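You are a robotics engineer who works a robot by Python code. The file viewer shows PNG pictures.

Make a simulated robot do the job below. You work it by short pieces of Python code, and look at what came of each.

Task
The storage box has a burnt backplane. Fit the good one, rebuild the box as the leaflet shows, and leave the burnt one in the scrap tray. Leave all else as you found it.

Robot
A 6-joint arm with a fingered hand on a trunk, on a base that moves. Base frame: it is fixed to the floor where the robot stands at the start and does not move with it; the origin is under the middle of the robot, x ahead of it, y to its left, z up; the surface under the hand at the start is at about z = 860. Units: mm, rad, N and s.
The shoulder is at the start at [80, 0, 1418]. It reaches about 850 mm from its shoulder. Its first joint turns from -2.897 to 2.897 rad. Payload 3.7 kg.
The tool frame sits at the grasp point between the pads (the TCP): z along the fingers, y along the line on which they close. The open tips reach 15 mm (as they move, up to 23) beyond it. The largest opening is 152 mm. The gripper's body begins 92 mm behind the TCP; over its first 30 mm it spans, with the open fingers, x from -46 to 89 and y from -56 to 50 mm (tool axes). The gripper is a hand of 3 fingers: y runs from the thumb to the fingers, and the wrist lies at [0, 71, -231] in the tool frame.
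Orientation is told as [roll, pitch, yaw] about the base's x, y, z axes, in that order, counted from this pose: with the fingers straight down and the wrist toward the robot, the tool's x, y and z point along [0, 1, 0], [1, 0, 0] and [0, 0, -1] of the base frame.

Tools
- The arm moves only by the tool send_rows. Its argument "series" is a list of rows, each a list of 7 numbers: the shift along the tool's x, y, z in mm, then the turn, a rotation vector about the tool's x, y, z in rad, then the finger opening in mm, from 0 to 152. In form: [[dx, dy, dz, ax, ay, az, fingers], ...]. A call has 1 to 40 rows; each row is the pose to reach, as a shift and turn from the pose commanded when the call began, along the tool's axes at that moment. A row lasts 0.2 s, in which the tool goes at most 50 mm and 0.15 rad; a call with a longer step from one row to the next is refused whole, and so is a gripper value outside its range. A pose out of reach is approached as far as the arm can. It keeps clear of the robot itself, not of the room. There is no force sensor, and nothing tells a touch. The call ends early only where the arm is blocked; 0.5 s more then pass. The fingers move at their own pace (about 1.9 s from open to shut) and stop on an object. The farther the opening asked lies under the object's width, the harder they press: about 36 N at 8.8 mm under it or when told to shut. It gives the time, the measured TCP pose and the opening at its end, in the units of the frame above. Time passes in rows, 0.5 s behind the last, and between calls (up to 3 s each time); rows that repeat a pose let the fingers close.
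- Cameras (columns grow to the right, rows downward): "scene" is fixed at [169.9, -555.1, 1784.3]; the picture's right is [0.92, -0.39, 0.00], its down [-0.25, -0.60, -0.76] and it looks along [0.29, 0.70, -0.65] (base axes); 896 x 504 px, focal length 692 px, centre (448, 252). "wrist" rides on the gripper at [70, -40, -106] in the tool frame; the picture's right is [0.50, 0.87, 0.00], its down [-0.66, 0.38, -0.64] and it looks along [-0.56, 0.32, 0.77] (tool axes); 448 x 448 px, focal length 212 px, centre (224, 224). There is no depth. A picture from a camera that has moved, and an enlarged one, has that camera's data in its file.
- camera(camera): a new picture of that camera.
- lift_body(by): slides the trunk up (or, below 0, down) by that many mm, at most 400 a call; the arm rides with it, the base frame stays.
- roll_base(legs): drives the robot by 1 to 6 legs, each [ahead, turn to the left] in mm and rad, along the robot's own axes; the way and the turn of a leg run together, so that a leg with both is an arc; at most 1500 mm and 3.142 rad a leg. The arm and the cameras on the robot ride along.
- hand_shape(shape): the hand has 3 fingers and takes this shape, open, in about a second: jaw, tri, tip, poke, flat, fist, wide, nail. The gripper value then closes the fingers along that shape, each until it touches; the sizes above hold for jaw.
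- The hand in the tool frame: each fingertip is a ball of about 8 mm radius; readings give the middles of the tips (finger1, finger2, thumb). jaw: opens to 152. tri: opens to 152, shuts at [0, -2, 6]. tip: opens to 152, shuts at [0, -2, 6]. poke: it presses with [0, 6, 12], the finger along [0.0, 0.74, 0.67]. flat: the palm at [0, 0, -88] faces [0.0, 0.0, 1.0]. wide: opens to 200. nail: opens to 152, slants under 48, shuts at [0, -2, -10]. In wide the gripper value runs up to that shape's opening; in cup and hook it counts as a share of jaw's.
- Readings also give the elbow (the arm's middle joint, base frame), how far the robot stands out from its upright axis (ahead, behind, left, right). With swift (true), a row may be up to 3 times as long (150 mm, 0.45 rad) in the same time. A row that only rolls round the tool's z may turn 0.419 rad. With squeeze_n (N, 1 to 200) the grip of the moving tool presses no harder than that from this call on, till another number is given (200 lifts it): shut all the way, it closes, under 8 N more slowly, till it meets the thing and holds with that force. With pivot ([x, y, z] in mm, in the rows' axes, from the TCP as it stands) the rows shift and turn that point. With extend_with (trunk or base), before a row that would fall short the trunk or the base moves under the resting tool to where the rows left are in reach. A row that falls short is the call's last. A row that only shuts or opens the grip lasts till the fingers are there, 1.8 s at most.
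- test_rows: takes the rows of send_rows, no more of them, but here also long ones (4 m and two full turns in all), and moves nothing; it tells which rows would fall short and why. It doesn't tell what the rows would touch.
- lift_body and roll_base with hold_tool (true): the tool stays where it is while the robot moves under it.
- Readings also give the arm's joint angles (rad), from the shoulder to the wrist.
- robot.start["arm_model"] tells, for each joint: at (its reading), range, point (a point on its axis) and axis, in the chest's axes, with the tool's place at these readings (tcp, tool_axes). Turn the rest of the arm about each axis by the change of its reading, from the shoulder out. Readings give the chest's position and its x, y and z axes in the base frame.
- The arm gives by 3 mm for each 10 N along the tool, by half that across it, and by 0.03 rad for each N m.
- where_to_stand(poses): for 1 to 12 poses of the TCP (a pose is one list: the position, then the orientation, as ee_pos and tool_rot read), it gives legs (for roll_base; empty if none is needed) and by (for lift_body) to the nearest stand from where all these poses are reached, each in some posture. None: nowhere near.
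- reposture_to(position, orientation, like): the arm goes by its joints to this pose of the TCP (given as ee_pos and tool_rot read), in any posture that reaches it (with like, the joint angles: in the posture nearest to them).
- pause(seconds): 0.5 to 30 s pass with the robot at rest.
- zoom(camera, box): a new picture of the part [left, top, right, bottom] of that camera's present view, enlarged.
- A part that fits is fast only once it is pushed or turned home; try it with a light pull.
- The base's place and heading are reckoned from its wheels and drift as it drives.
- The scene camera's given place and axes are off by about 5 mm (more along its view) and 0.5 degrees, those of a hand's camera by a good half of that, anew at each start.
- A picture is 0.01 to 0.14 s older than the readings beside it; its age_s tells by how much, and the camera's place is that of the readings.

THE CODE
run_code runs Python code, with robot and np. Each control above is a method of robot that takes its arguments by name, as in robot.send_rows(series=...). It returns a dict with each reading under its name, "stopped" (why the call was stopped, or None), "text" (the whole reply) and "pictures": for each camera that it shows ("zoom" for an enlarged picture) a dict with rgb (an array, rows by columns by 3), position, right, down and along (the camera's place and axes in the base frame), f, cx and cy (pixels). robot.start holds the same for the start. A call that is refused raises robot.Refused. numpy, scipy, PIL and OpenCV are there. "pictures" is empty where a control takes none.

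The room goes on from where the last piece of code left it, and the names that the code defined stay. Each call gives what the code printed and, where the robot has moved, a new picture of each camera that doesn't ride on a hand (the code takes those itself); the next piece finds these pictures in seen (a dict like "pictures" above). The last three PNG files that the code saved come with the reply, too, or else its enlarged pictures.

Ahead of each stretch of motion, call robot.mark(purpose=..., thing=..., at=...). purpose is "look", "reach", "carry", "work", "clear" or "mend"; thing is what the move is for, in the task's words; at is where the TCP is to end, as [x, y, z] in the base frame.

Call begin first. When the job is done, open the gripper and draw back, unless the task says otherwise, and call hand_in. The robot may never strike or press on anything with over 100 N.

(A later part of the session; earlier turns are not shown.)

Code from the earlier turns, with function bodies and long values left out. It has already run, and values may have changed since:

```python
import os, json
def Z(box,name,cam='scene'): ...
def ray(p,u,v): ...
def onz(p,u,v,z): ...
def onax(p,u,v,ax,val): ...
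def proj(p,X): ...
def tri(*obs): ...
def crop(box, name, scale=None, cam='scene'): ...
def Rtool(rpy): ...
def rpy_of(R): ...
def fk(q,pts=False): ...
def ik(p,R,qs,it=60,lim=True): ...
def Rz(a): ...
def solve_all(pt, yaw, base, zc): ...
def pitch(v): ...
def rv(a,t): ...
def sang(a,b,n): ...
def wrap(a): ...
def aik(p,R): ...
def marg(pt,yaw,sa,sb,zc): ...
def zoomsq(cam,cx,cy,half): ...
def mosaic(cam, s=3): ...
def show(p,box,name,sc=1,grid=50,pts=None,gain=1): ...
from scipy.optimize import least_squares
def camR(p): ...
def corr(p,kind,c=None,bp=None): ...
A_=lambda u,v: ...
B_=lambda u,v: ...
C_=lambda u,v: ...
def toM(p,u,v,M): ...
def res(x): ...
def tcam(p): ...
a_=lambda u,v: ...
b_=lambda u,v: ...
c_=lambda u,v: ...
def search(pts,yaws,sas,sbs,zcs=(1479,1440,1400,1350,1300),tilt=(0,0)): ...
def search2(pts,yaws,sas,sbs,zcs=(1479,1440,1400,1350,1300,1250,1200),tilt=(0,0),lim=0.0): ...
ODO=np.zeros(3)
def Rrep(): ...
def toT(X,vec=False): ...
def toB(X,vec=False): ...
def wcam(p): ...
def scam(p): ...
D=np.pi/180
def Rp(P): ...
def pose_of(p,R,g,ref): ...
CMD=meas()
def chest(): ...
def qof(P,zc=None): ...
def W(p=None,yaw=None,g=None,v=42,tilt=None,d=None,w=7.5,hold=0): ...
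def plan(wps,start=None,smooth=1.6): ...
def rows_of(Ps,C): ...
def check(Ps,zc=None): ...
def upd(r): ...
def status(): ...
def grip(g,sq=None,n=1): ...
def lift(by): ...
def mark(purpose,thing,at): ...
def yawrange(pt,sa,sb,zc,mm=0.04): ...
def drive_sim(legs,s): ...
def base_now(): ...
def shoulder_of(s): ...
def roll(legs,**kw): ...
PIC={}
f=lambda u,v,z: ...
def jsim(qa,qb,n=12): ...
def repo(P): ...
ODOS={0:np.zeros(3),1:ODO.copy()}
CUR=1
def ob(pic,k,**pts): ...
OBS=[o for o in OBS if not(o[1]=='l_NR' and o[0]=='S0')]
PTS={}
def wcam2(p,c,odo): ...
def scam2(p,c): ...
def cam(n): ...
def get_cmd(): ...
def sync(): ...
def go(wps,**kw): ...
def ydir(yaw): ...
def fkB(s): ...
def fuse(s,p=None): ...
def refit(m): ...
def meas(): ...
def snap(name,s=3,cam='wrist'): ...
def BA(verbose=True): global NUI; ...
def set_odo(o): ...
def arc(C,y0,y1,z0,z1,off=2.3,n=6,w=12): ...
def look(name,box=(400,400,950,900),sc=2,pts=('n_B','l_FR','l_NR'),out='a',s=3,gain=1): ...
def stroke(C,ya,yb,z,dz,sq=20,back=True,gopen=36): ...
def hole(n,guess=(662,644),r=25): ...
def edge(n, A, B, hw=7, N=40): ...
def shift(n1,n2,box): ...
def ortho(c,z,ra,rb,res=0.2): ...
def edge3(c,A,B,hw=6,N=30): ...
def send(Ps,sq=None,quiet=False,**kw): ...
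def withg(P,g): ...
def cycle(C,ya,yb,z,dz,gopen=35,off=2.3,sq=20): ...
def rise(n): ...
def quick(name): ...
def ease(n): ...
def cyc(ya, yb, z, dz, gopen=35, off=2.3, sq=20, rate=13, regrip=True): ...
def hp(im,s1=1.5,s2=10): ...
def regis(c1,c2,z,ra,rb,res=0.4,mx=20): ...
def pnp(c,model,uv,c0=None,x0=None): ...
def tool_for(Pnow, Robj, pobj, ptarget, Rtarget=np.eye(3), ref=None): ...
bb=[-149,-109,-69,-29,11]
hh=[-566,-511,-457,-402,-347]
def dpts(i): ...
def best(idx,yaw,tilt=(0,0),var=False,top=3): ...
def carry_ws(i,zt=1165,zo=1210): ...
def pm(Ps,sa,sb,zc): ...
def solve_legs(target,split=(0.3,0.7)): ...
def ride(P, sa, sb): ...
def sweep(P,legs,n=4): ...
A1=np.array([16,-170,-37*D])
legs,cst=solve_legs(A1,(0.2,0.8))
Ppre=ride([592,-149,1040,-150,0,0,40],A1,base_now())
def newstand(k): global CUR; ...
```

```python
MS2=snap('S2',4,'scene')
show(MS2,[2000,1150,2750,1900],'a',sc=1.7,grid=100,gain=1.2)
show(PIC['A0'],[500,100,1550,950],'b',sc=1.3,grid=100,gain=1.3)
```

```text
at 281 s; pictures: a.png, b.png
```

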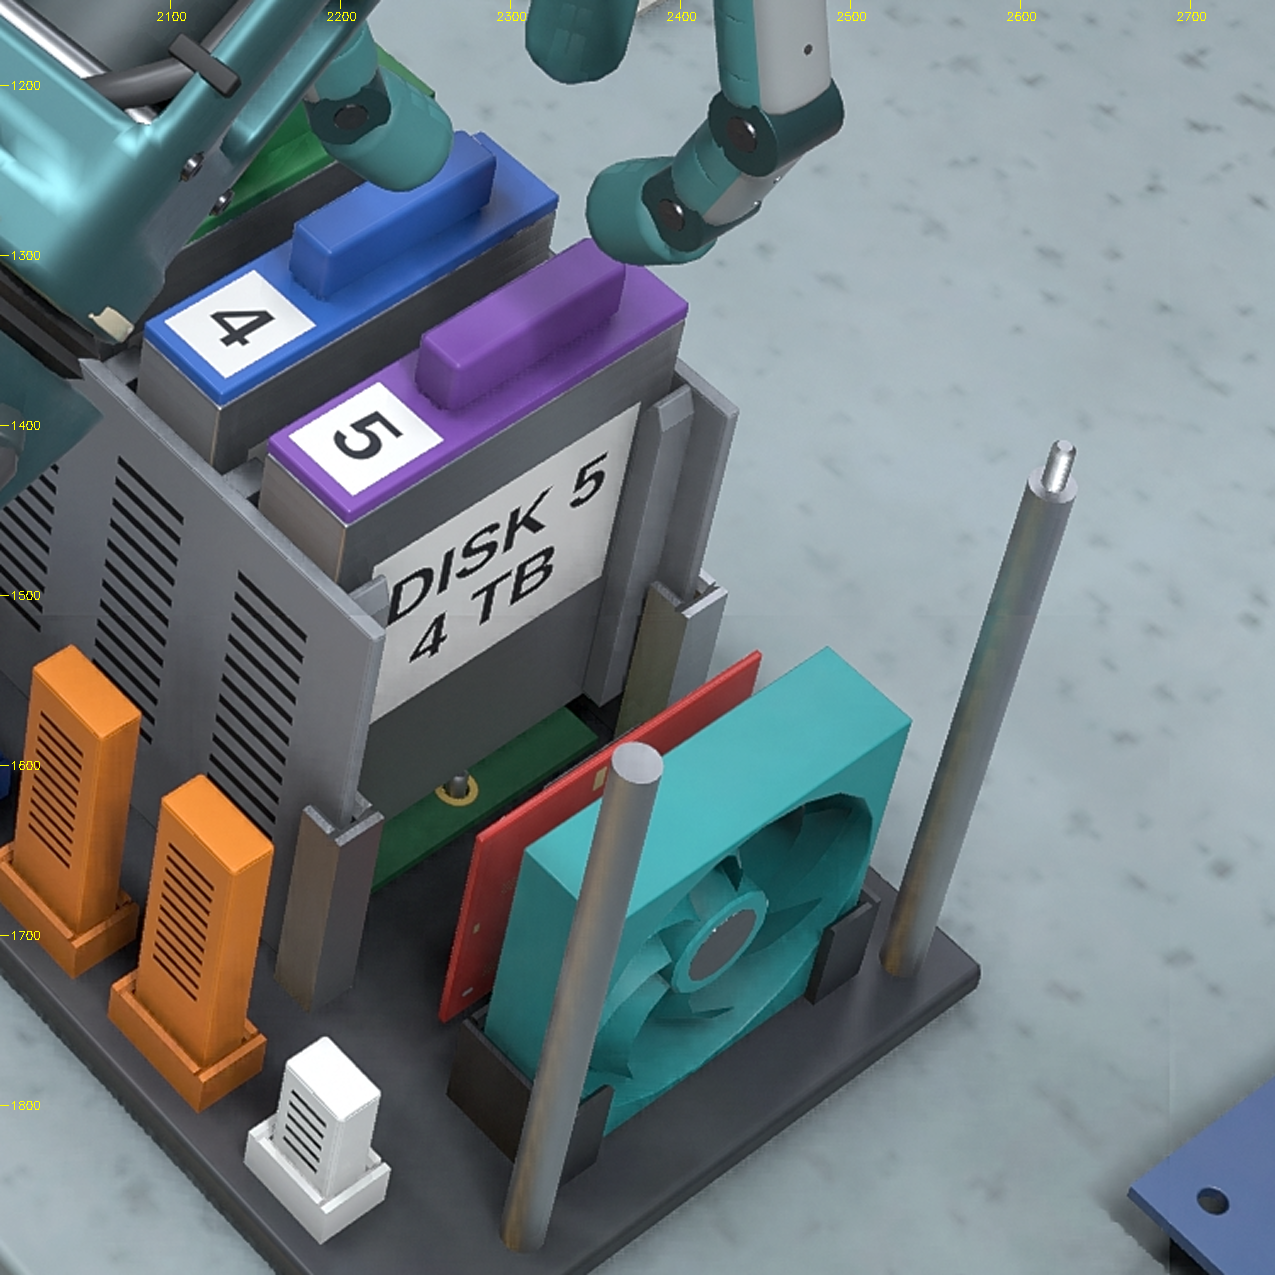

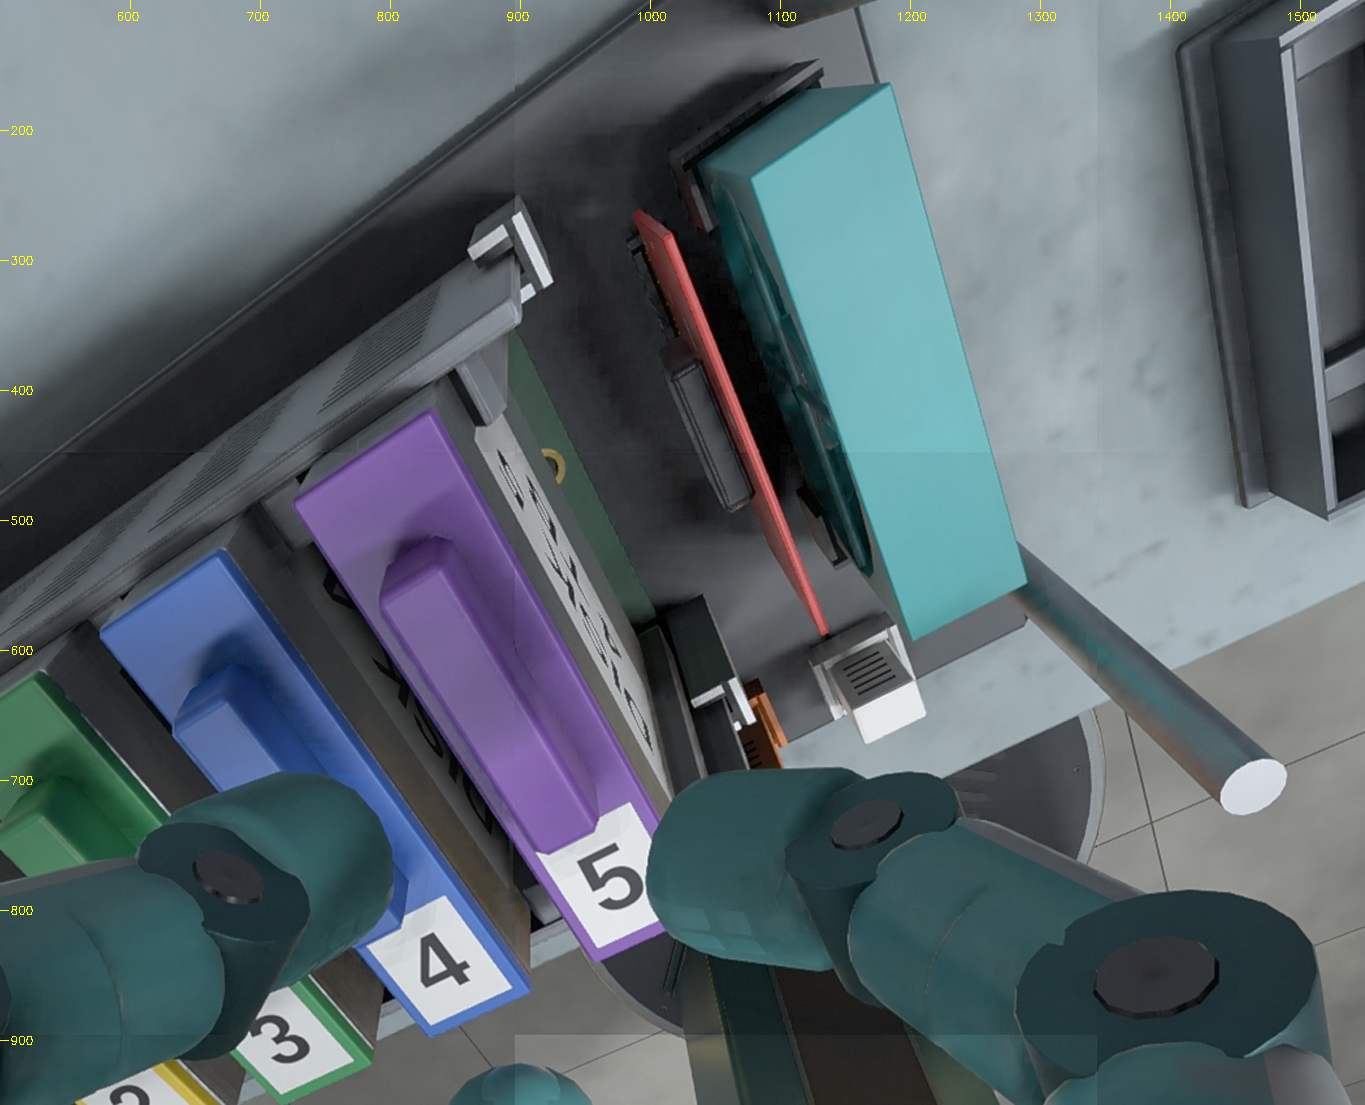

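```python
def obc(pic,off,sc,**pts):
    for n,(u,v) in pts.items(): OBS.append((pic,n,off[0]+u/sc,off[1]+v/sc))
obc('S2',(2000,1150),1.7,f_fl=(828,646),f_fr=(912,720),f_nl=(525,849),x_pNR=(637,763),c_5nl=(289,436),c_5fr=(443,440),c_4nl=(164,321),c_4fr=(315,326),c_4nr=(225,378),k_5fr=(689,306),k_5nl=(268,441),k_4fr=(558,197),k_4nl=(144,328),k_4nr=(220,397),k_4fl=(483,132))
obc('A0',(500,100),1.3,f_fl=(751,179),f_fr=(890,83),f_nl=(912,640),x_pNR=(1253,786),c_5nl=(599,947),c_5fr=(630,803),c_4nl=(432,1023),c_4nr=(511,989),c_4fr=(444,896),k_5fr=(431,409),k_5nl=(597,963),k_4fl=(100,633),k_4fr=(221,548),k_4nl=(431,1038),k_4nr=(532,991))
ob('A0',1/.7,d_1fl=(1040,92),d_1fr=(1137,33),d_1nl=(1067,349),d_1nr=(1142,309),b_nl=(116,709),b_h1=(105,695))
BA()
for n in sorted(PTS):
    if n[0] in 'kcfxn' or n[:2]=='d_': print(n,PTS[n])
c=cam('A0');zc_=PTS['k_4fl'][2];s2=cam('S2')
for n,qs in dict(p=[(508,340),(582,292),(672,588)],g=[(314,468),(374,432),(505,664),(550,641)],y=[(234,523),(288,489),(432,698),(473,677)],r=[(365,727),(405,707)]).items(): print(n,[onz(c,u/.7,v/.7,zc_)[:2] for u,v in qs])
Sa=lambda u,v:(2000+u/1.7,1150+v/1.7);Ab=lambda u,v:(500+u/1.3,100+v/1.3)
t1=onz(s2,*Sa(448,412),zc_);t3=onz(s2,*Sa(413,385),zc_);t2=onz(s2,*Sa(620,312),zc_);print('tab foot',t1,t3,t2,onax(s2,*Sa(455,368),0,t1[0]))
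print('tab top',[onz(c,*Ab(*q),zc_+15) for q in [(380,598),(441,556),(598,828),(540,854)]])
print('studB',onax(s2,*Sa(1064,444),0,PTS['n_B'][0]),'ring',tri((s2,*Sa(457,790)),(c,*Ab(549,466))))
print('far panel',tri((s2,*Sa(740,411)),(c,*Ab(516,301))),'channel',tri((s2,*Sa(727,587)),(c,*Ab(519,211))))
```

```text
s [-1.54  4.02 -1.35] [-3.3  10.41 -8.18] w [-0.43 -1.25  1.43] [1.64 0.03 0.03] sd [0.32 1.08 1.17] [1.06 1.36 1.13] odo {1: [1.6, 0.5, -3.1], 2: [3.4, 0.6, -6.0]}
z {'H': 875.3, 'b': 881.0, 'c': 1020.8, 'd': 895.1, 'f': 964.8, 'h': 864.5, 'k': 1019.7, 'l': 1043.4, 'n': 1058.3, 't': 890.4}
A0 0.6 ; L0 1.2 ; S0 1.1 ; S2 0.9 ; W0 0.8 ; lid0 0.5 ; nA0 0.9 ; nB0 1.4 [('d_1fr', 3.5)]; nB1 1.1 ; nB2 1.8 ; nB3 1.3 ; 
c_4fr [ 567.18 -118.86 1020.81]
c_4nl [ 541.48  -99.17 1020.8 ]
c_4nr [ 541.14 -118.64 1020.83]
c_5fr [ 566.98 -158.91 1020.82]
c_5nl [ 541.27 -139.12 1020.82]
d_1fl [ 591.2  -332.49  895.01]
d_1fr [ 590.3  -365.67  895.05]
d_1nl [ 483.69 -332.67  895.06]
d_1nr [ 484.81 -364.58  895.08]
f_fl [ 633.38 -219.94  964.79]
f_fr [ 633.45 -244.34  964.77]
f_nl [ 542.24 -219.57  964.78]
k_4fl [ 638.64  -96.95 1019.72]
k_4fr [ 638.79 -122.6  1019.68]
k_4nl [ 537.52  -96.6  1019.68]
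k_4nr [ 537.56 -121.56 1019.68]
k_5fr [ 638.44 -162.03 1019.68]
k_5nl [ 537.32 -136.72 1019.71]
n_A [ 529.02   73.06 1058.29]
n_B [ 647.46 -251.2  1058.35]
x_pNR [ 527.87 -250.78 1038.85]
p [array([ 638.58, -136.91]), array([ 638.12, -161.79]), array([ 537.33, -136.97])]
g [array([639.49, -58.15]), array([638.35, -84.01]), array([537.73, -57.77]), array([538.74, -81.59])]
y [array([639.39, -17.76]), array([638.69, -44.66]), array([537.55, -16.95]), array([538.55, -41.13])]
r [array([538.49,  23.33]), array([539.24,  -2.43])]
tab foot [ 574.17 -153.29 1019.72] [ 573.39 -143.33 1019.72] [ 624.73 -154.46 1019.72] [ 574.17 -152.95 1033.44]
tab top [array([ 623.25, -144.13, 1034.72]), array([ 623.71, -155.21, 1034.72]), array([ 572.62, -154.34, 1034.72]), array([ 573.19, -143.26, 1034.72])]
studB [ 647.46 -251.12 1051.6 ] ring (array([ 594.08, -160.87,  879.95]), array([0.23, 0.23]))
far panel (array([ 641.72, -178.52,  998.24]), array([0.22, 0.22])) channel (array([ 648.03, -182.74,  937.14]), array([0.17, 0.17]))
at 281 s; pictures: none, as the robot has not moved
```

```python
os.remove('b.png')
bb=[-149.4+40*k for k in range(5)];YD=-150.1
gp=lambda i:np.array([594.5,bb[i]+4,1034.8])
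go([W(gp(0)+[0,0,20],yaw=YD,tilt=(0,0),g=38,v=20),W(gp(0),v=7,hold=.5)])
grip(9,sq=200,n=3)
def dbox(a,b,ztop,L=101.5,Tt=25.4): return [[a+sa*L/2,b+sb*Tt/2,ztop] for sa in (-1,1) for sb in (-1,1)]
c=look('g5',pts=dbox(588,bb[0],1020.2),box=(250,250,1100,1000),sc=1.5)
p=crop([545,300,625,380],'b')
```

```text
rows 8 min margin 0.23 at row 0 [ 592.76 -149.1  1092.36 -150.16] q [-0.72, 0.57, 0.0, 1.59, 0.28, -1.51, 2.77] max dq 0.05
t 282.6 stop None meas [ 594.33 -145.01 1035.49 -150.14   -0.01   -0.1    36.8 ] err [-0.17  0.39  0.69 -0.04 -0.01 -0.1 ] trunk 1475.7 q [-0.73, 0.511, 0.0, 1.464, 0.284, -1.333, 2.728] tips [[24.9, 14.4, 6.3], [-22.6, 13.2, 6.0], [0.2, -27.0, 6.8]]
t 284.0 stop None meas [ 594.26 -142.69 1032.62 -150.11   -0.66    0.08   22.6 ] err [-0.24  2.71 -2.18 -0.01 -0.66  0.08] trunk 1474.6 q [-0.737, 0.511, 0.0, 1.461, 0.272, -1.333, 2.731] tips [[19.3, 10.8, 5.6], [-7.7, 4.9, 1.3], [0.2, -6.8, 1.0]]
at 284 s; pictures: scene, a.png, b.png
```

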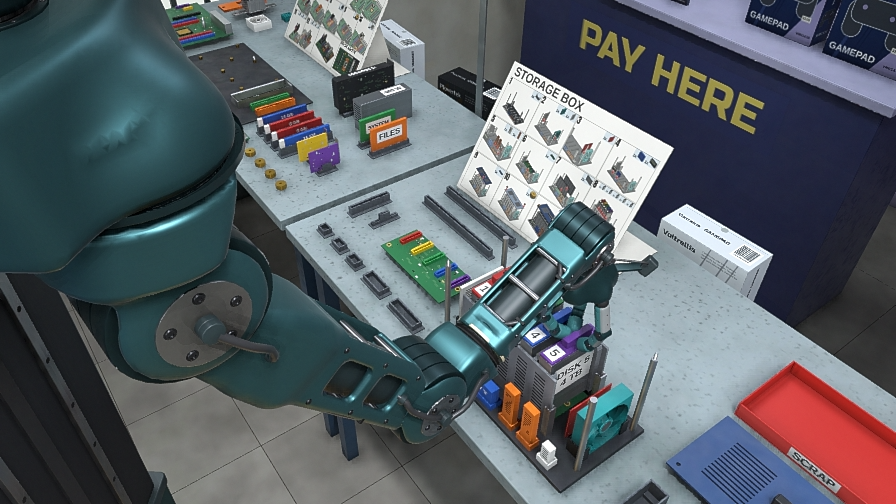

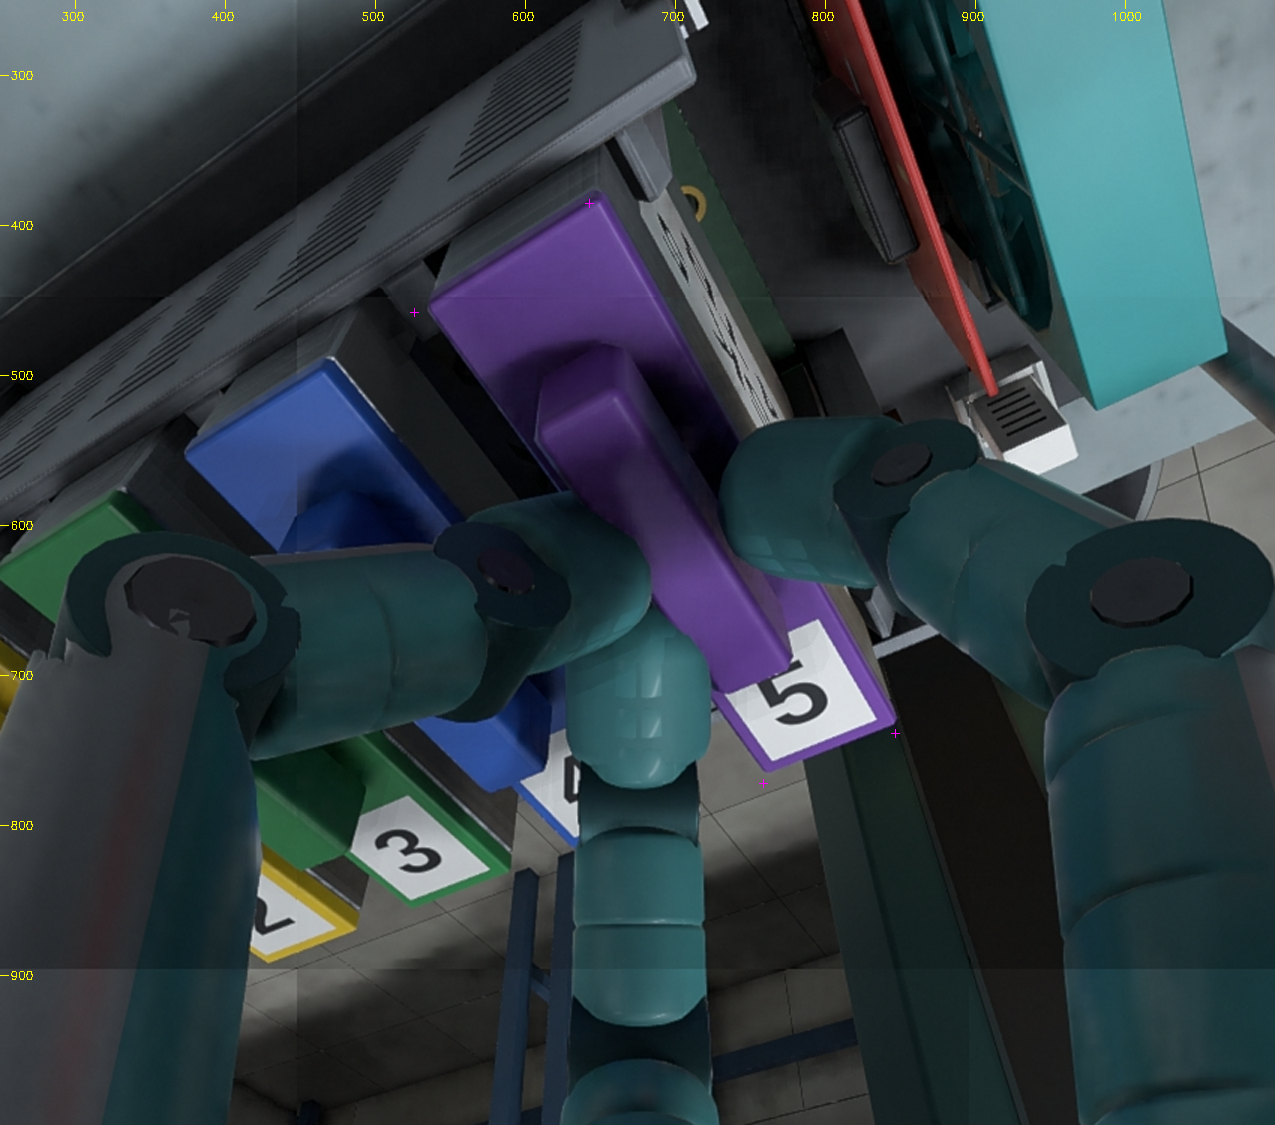

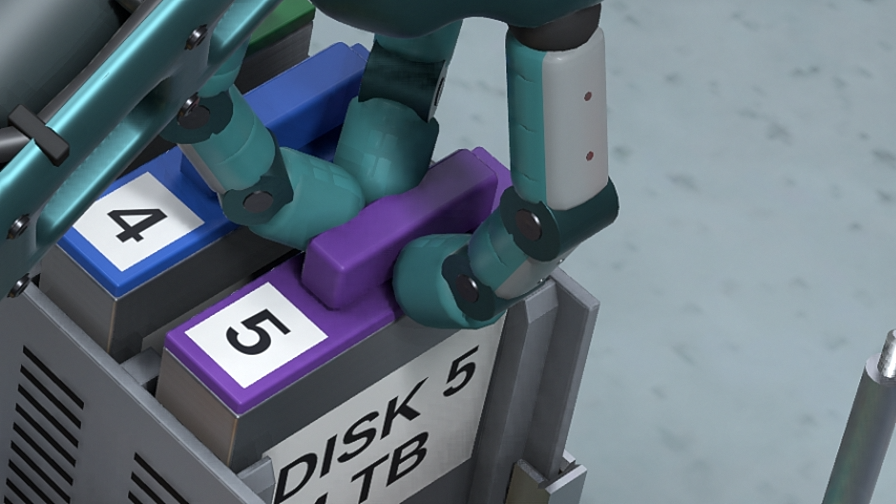

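```python
mark('work','purple drive',CMD[:3]+[0,5,14])
go([W([594.5,bb[0]+8.8,1033],v=4),W(d=[0,0,8],v=3),W(d=[0,0,8],v=4,hold=.5)])
c=look('g5b',pts=dbox(588,bb[0],1020.2+16),box=(250,250,1100,1000),sc=1.5)
p=crop([535,300,625,410],'b')
```

```text
rows 9 min margin 0.25 at row 8 [ 594.5 -140.6 1049.  -150.1] q [-0.74, 0.52, 0.0, 1.5, 0.28, -1.38, 2.75] max dq 0.01
t 287.0 stop None meas [ 594.67 -143.41 1049.13 -150.17   -0.02   -0.17    9.  ] err [ 0.17 -2.81  0.13 -0.07 -0.02 -0.17] trunk 1474.8 q [-0.735, 0.525, 0.0, 1.497, 0.278, -1.375, 2.747] tips [[8.5, 5.1, 5.1], [-9.0, 4.9, 4.4], [-0.5, -13.1, 6.1]]
at 287 s; pictures: scene, a.png, b.png
```

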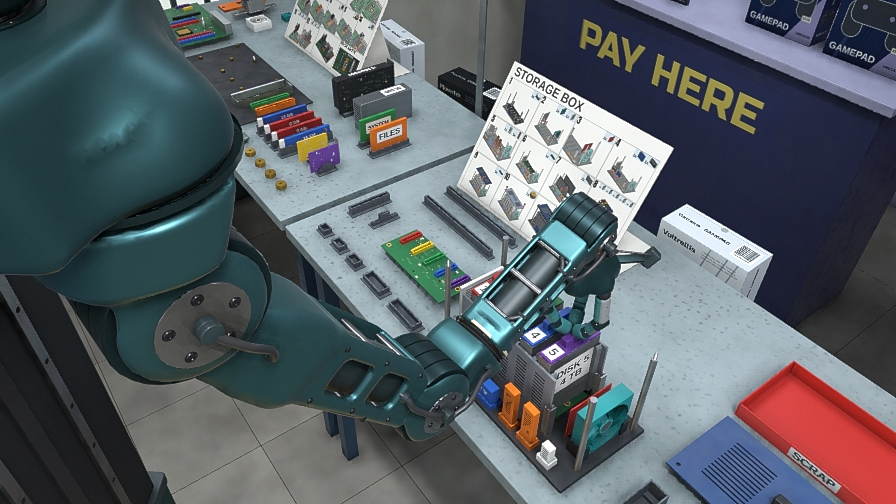

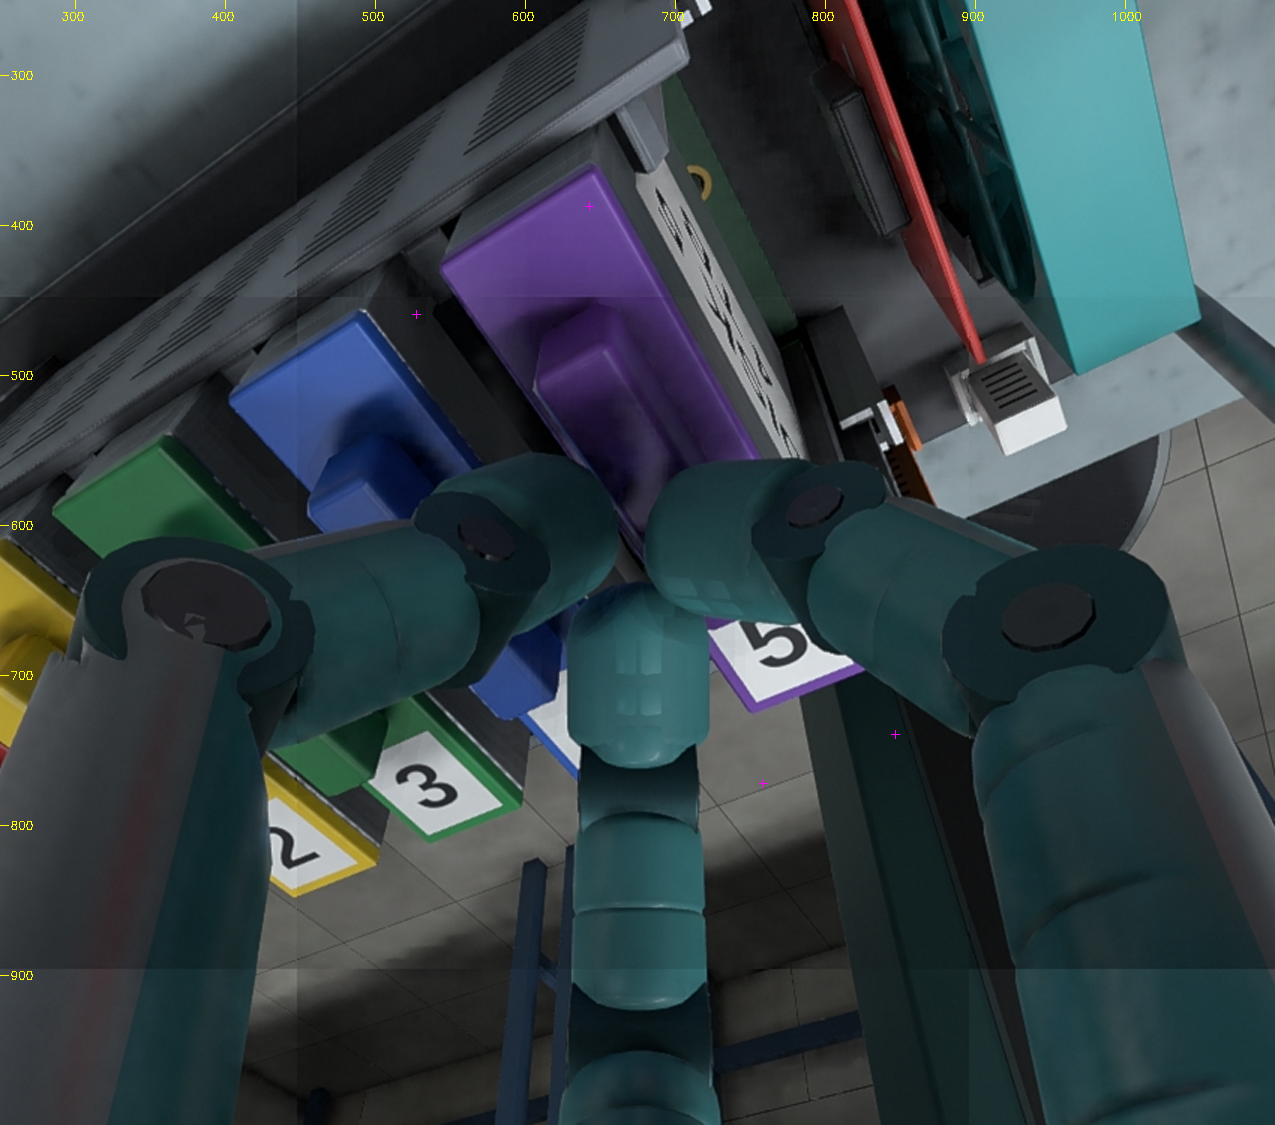

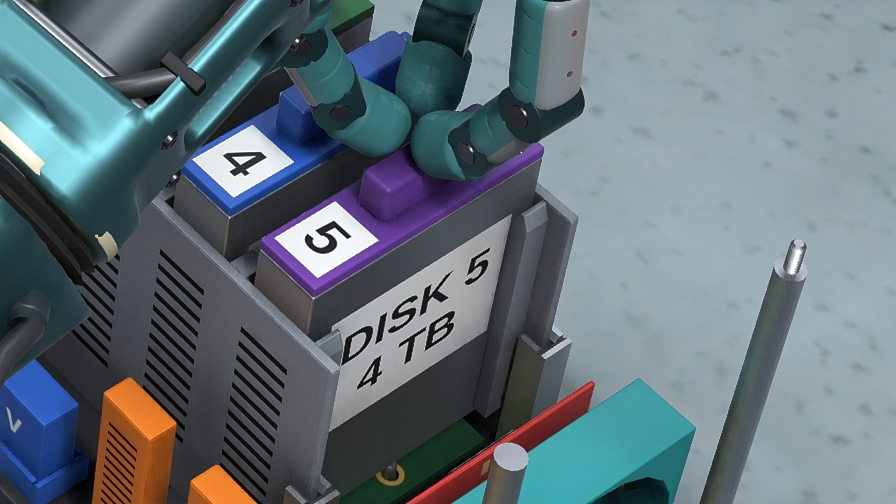

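```python
YD=-90.15
gp=lambda i:np.array([596,bb[i]-6.5,1033.3])
mark('mend','red drive',gp(4))
go([W(d=[0,0,18],g=30,v=14),W(gp(4)+[0,0,35],yaw=YD,g=34),W(gp(4)+[0,0,20],v=12,hold=.3)])
c=look('g1',pts=dbox(588,bb[4],1020.2)+dbox(598.5,bb[4],1034.5,51,12),box=(150,150,1200,1100),sc=1.2)
p=crop([450,235,570,325],'b')
```

```text
rows 13 min margin 0.25 at row 0 [ 594.5  -140.6  1053.23 -150.1 ] q [-0.74, 0.53, 0.0, 1.5, 0.28, -1.39, 2.75] max dq 0.10
t 290.7 stop None meas [ 596.25    1.46 1054.51  -90.4    -0.2    -0.01   34.6 ] err [ 0.25 -2.64  1.21 -0.25 -0.2  -0.01] trunk 1474.6 q [-0.93, 0.812, 0.0, 0.969, 0.661, -1.552, 1.927] tips [[22.3, 12.4, 5.5], [-21.8, 12.7, 4.9], [-0.4, -24.3, 5.1]]
at 291 s; pictures: scene, a.png, b.png
```

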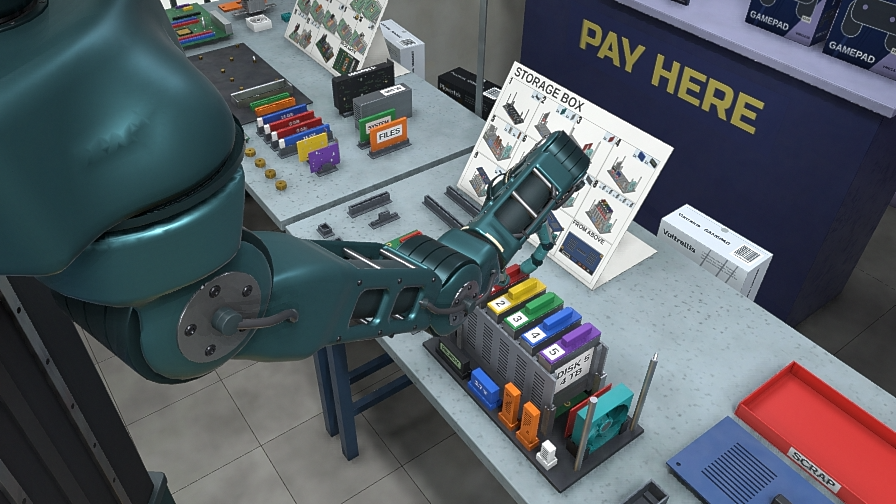

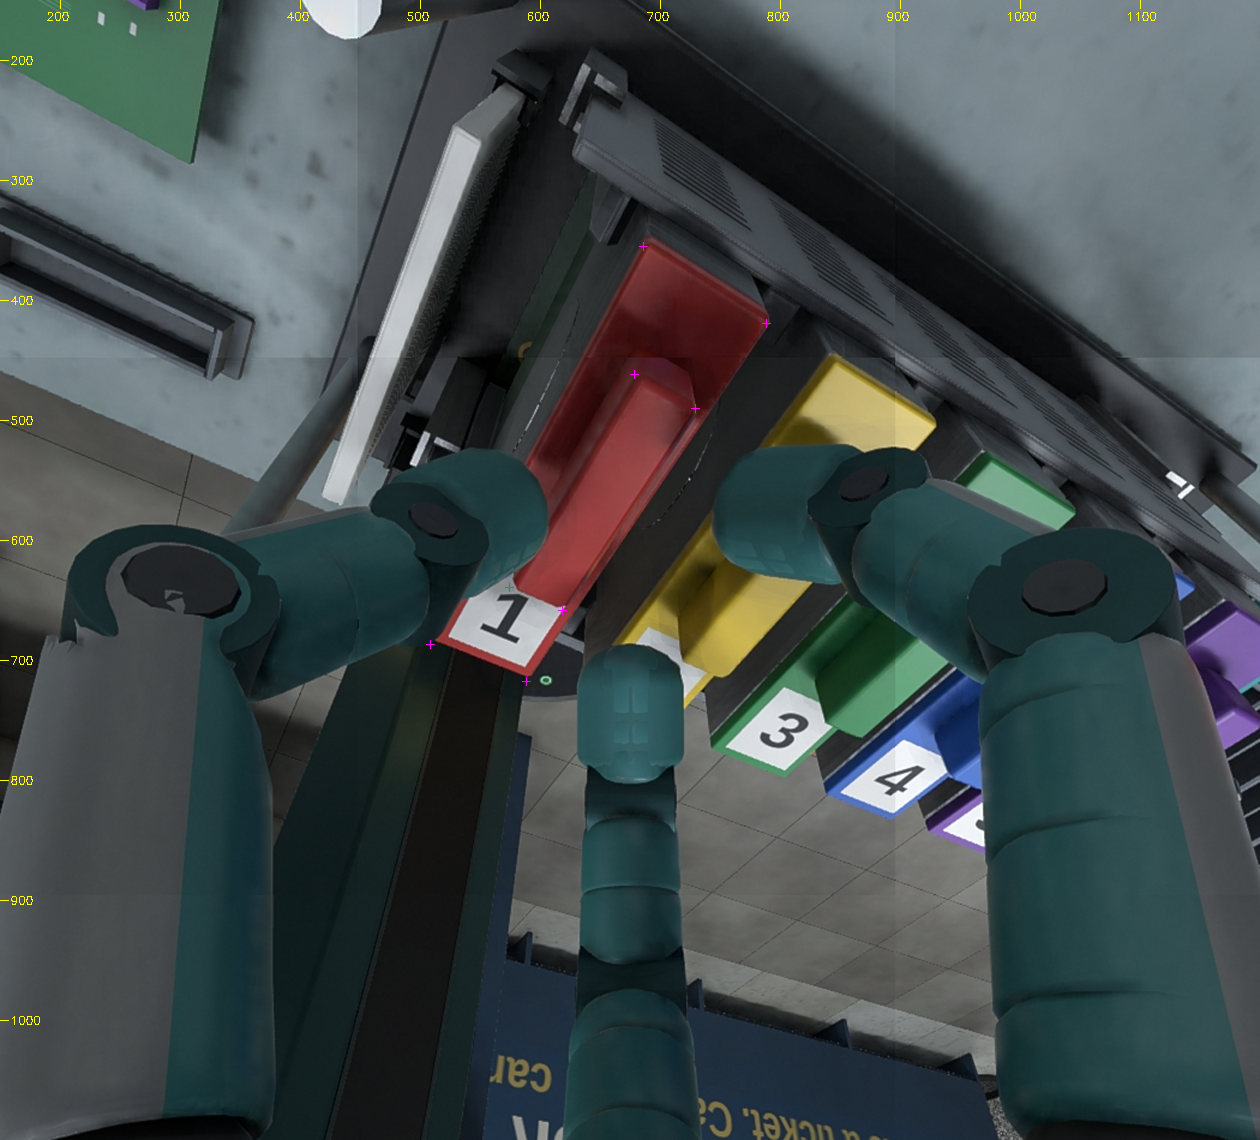

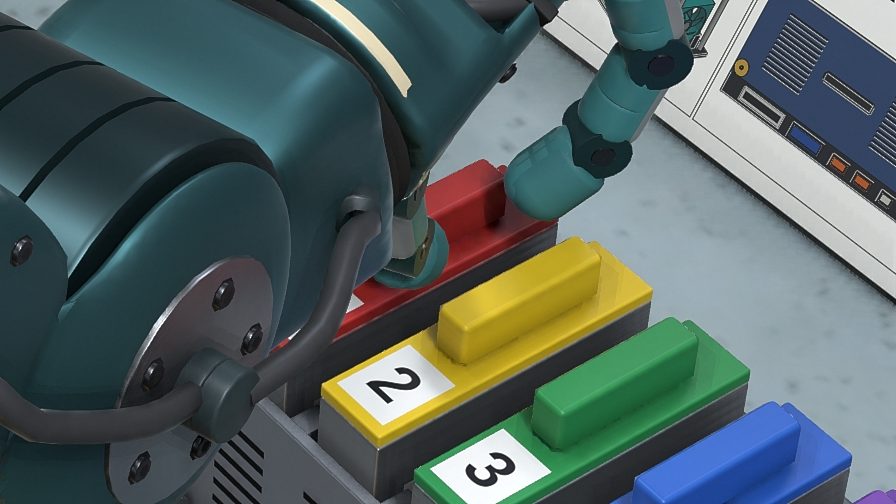

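```python
print(CMD,get_cmd()[0])
sync()
e=meas()-CMD;print(e)
go([W(gp(4)+[0,1.2,0],v=7,hold=.5)])
grip(0,sq=200,n=2)
c=look('g1b',pts=dbox(588,bb[4],1020.2)+dbox(598.5,bb[4],1034.5,51,12),box=(250,250,1100,1000),sc=1.5)
p=crop([470,245,550,315],'b')
```

```text
[ 596.      4.1  1053.3   -90.15    0.      0.     34.  ] [ 595.96    4.24 1053.2   -90.17    0.03    0.03   34.  ]
[ 0.29 -2.78  1.31 -0.23 -0.23 -0.03  0.6 ]
rows 5 min margin 0.31 at row 4 [ 596.      5.3  1033.3   -90.17] q [-0.94, 0.82, 0.0, 0.88, 0.67, -1.48, 1.87] max dq 0.03
t 291.9 stop None meas [ 595.71    4.24 1033.41  -90.39   -0.18   -0.     34.6 ] err [-0.29 -1.06  0.11 -0.22 -0.21 -0.03] trunk 1474.6 q [-0.934, 0.812, 0.0, 0.89, 0.663, -1.487, 1.881] tips [[22.3, 12.4, 5.5], [-21.8, 12.7, 4.9], [-0.4, -24.3, 5.1]]
t 293.2 stop None meas [ 595.58    2.96 1034.67  -90.35   -0.3     0.07   21.1 ] err [-0.42 -2.34  1.37 -0.18 -0.33  0.04] trunk 1474.6 q [-0.934, 0.812, 0.0, 0.892, 0.661, -1.492, 1.883] tips [[17.7, 10.4, 6.6], [-15.5, 9.3, 8.9], [0.3, -22.0, 6.8]]
at 293 s; pictures: scene, a.png, b.png
```

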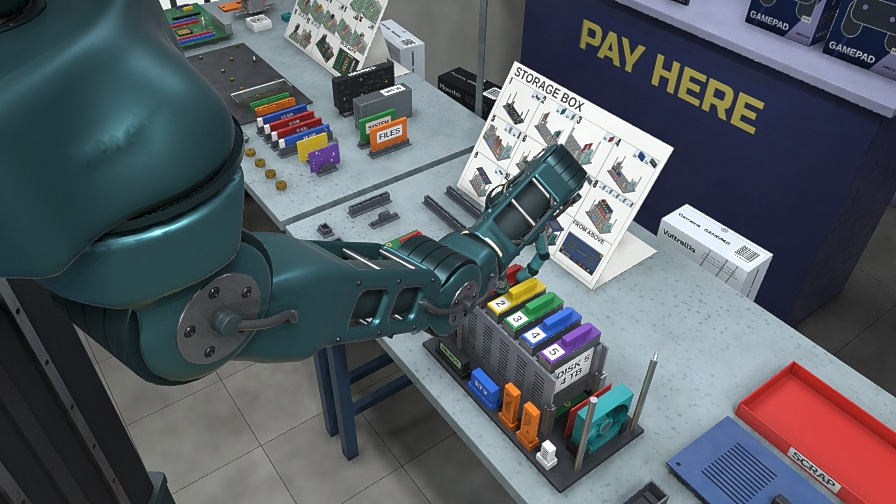

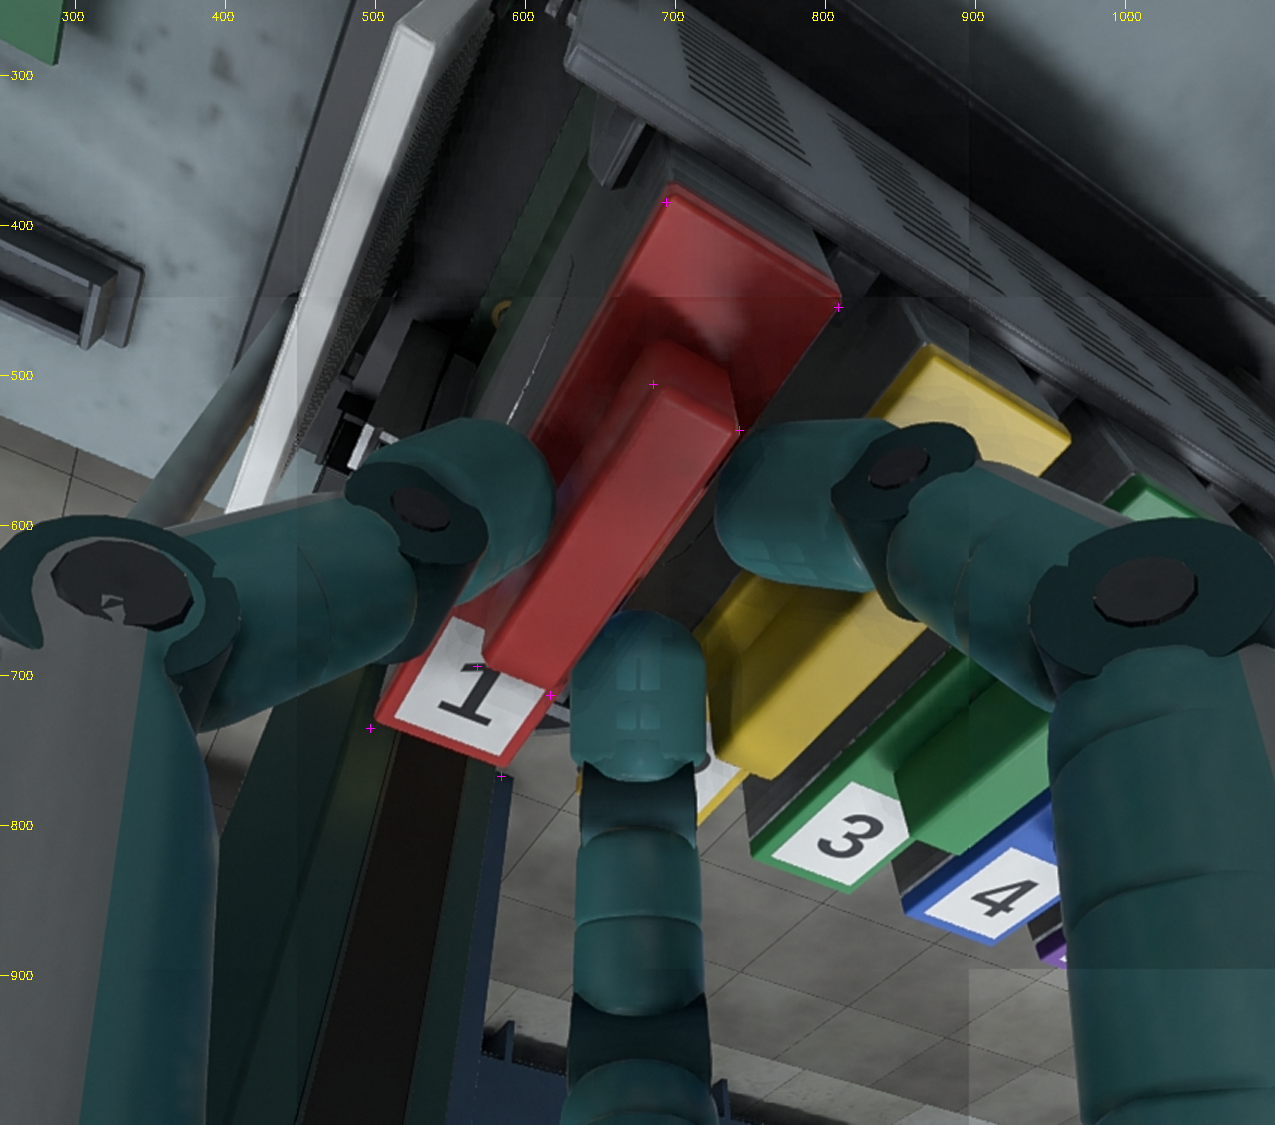

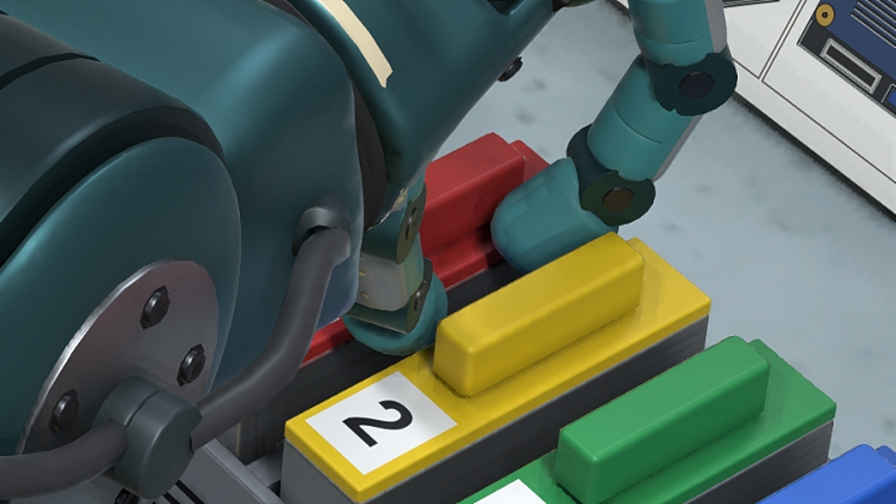

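```python
mark('work','red drive',CMD[:3]+[0,0,4])
go([W(d=[0,0,4],v=2,hold=1)],smooth=.5)
c=look('g1c',pts=dbox(588,bb[4],1020.2)+dbox(598.5,bb[4],1034.5,51,12),box=(250,250,1100,1000),sc=1.5)
p=crop([470,245,550,315],'b')
```

```text
rows 4 min margin 0.31 at row 0 [ 596.      5.3  1034.59  -90.17] q [-0.94, 0.82, 0.0, 0.88, 0.67, -1.48, 1.88] max dq 0.01
t 294.2 stop None meas [ 594.74    1.08 1035.22  -90.12   -0.68    0.51   18.9 ] err [-1.26 -4.22 -2.08  0.05 -0.71  0.48] trunk 1475.1 q [-0.934, 0.812, 0.0, 0.895, 0.656, -1.503, 1.887] tips [[1.3, 1.0, -3.5], [-10.8, 7.0, 7.8], [0.3, -23.6, 6.6]]
at 294 s; pictures: scene, a.png, b.png
```

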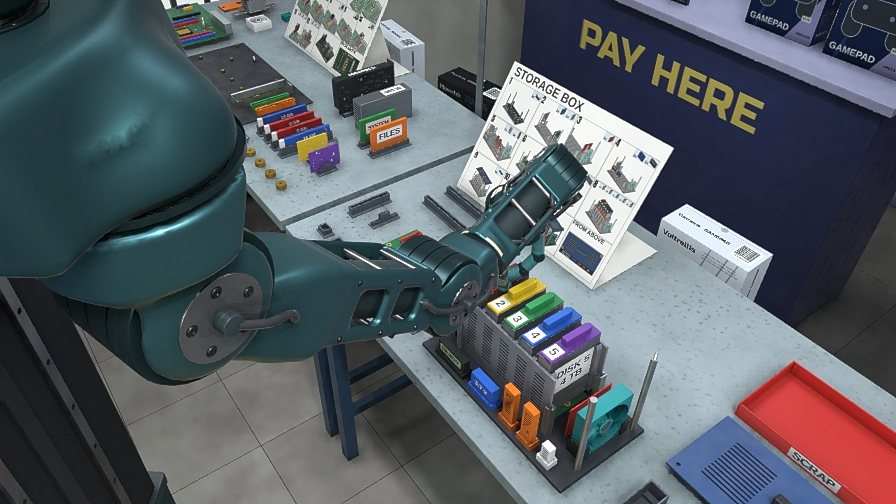

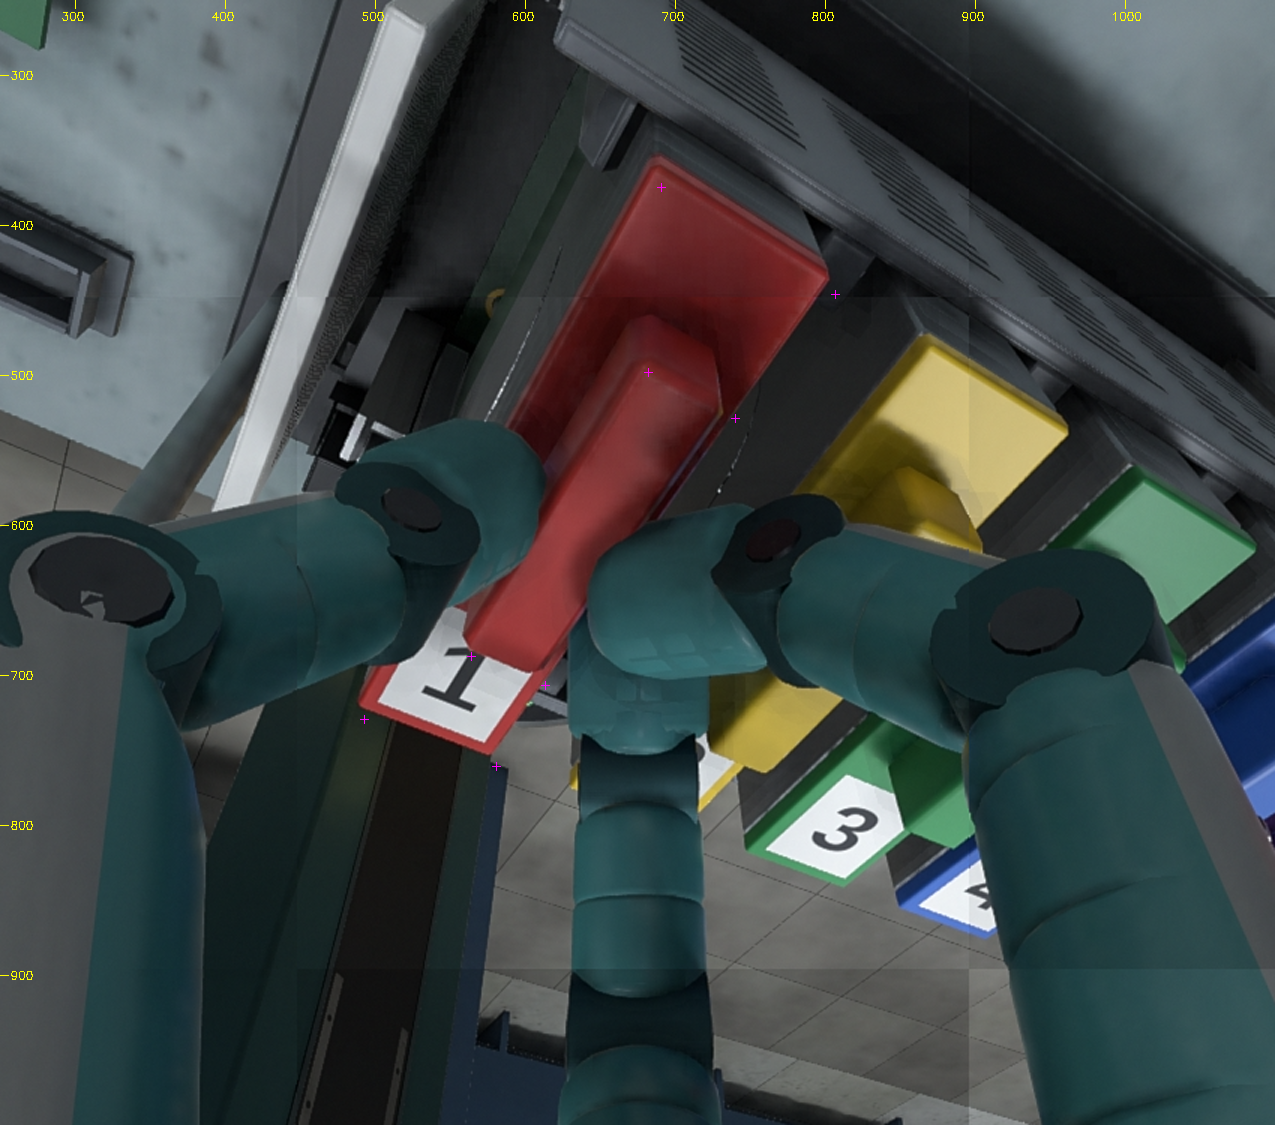

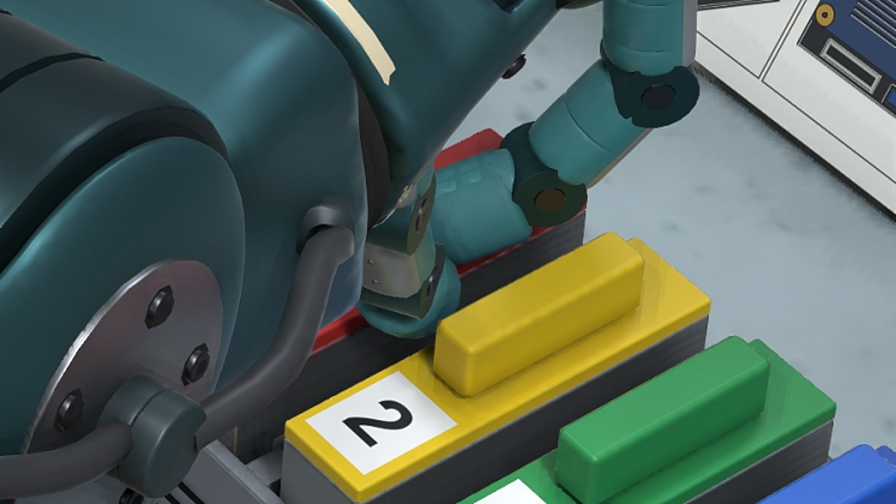

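```python
hh=[-567,-512.5,-458,-403.5,-349]
def path_pts(bi,hj,over):
    return [(582,bi,1035),(582,bi,1170),(582,bi-10,1205 if over else 1170),(575,-250,1210),(532,hj,1070),(532,hj,1025)]
def mrg(pts,yaw,sa,sb,zc):
    R=Rtool([0,0,yaw*D]);ms=[]
    for pt in pts:
        q,m=aik(np.array(pt,float)-[sa-80,sb,zc],R);ms.append(m if (q is None or q[6]>0) else -1)
    return np.array(ms)
c_,_=chest();shp=shoulder_of(base_now());print(shp)
for j in range(5): print('here: red to holder',5-j,mrg(path_pts(bb[4],hh[j],1),-120,*shp,1476))
allp=path_pts(bb[4],hh[0],1)+path_pts(bb[0],hh[4],0)
out=[]
for sa in range(20,221,15):
    for sb in range(-480,-100,15):
        for zc in (1478,1450,1420): 
            m=mrg(allp,-120,sa,sb,zc);out.append((round(float(m.min()),2),sa,sb,zc,int(m.argmin())))
print(sorted(out)[::-1][:8])
```

```text
[  78.73 -215.85]
here: red to holder 5 [ 0.56  0.34  0.25 -0.02 -0.07 -0.21]
here: red to holder 4 [ 0.56  0.34  0.25 -0.02  0.18  0.14]
here: red to holder 3 [ 0.56  0.34  0.25 -0.02  0.12  0.23]
here: red to holder 2 [ 0.56  0.34  0.25 -0.02  0.11  0.22]
here: red to holder 1 [ 0.56  0.34  0.25 -0.02  0.12  0.23]
[(0.1, 50, -300, 1478, 5), (0.09, 65, -330, 1478, 3), (0.08, 80, -360, 1478, 0), (0.08, 65, -315, 1478, 3), (0.08, 50, -330, 1450, 0), (0.08, 35, -300, 1450, 5), (0.07, 95, -375, 1478, 3), (0.07, 80, -345, 1478, 3)]
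at 294 s; pictures: none, as the robot has not moved
```

```python
YD=-120.15
gp=lambda i:np.array([582.5,bb[i],1035.5])
mark('mend','red drive',gp(4))
send([withg(CMD,32)],quiet=True)
go([W(d=[0,0,16],v=12),W(gp(4)+[0,0,18],yaw=YD,g=30,hold=.5)])
c=look('g1d',pts=dbox(588,bb[4],1020.2)+dbox(598.5,bb[4],1034.5,51,12),box=(250,250,1100,1000),sc=1.5)
p=crop([470,245,550,315],'b')
```

```text
rows 8 min margin 0.33 at row 0 [ 596.      5.3  1040.84  -90.17] q [-0.94, 0.82, 0.0, 0.9, 0.67, -1.5, 1.89] max dq 0.13
t 297.5 stop None meas [ 581.48   10.52 1054.09 -119.93    0.22    0.1    31.1 ] err [-1.02 -0.08  0.59  0.22  0.2   0.07] trunk 1474.6 q [-0.991, 0.658, 0.0, 1.269, 0.442, -1.377, 2.477] tips [[20.9, 12.4, 6.1], [-21.1, 11.6, 6.1], [0.7, -22.7, 6.0]]
at 298 s; pictures: scene, a.png, b.png
```

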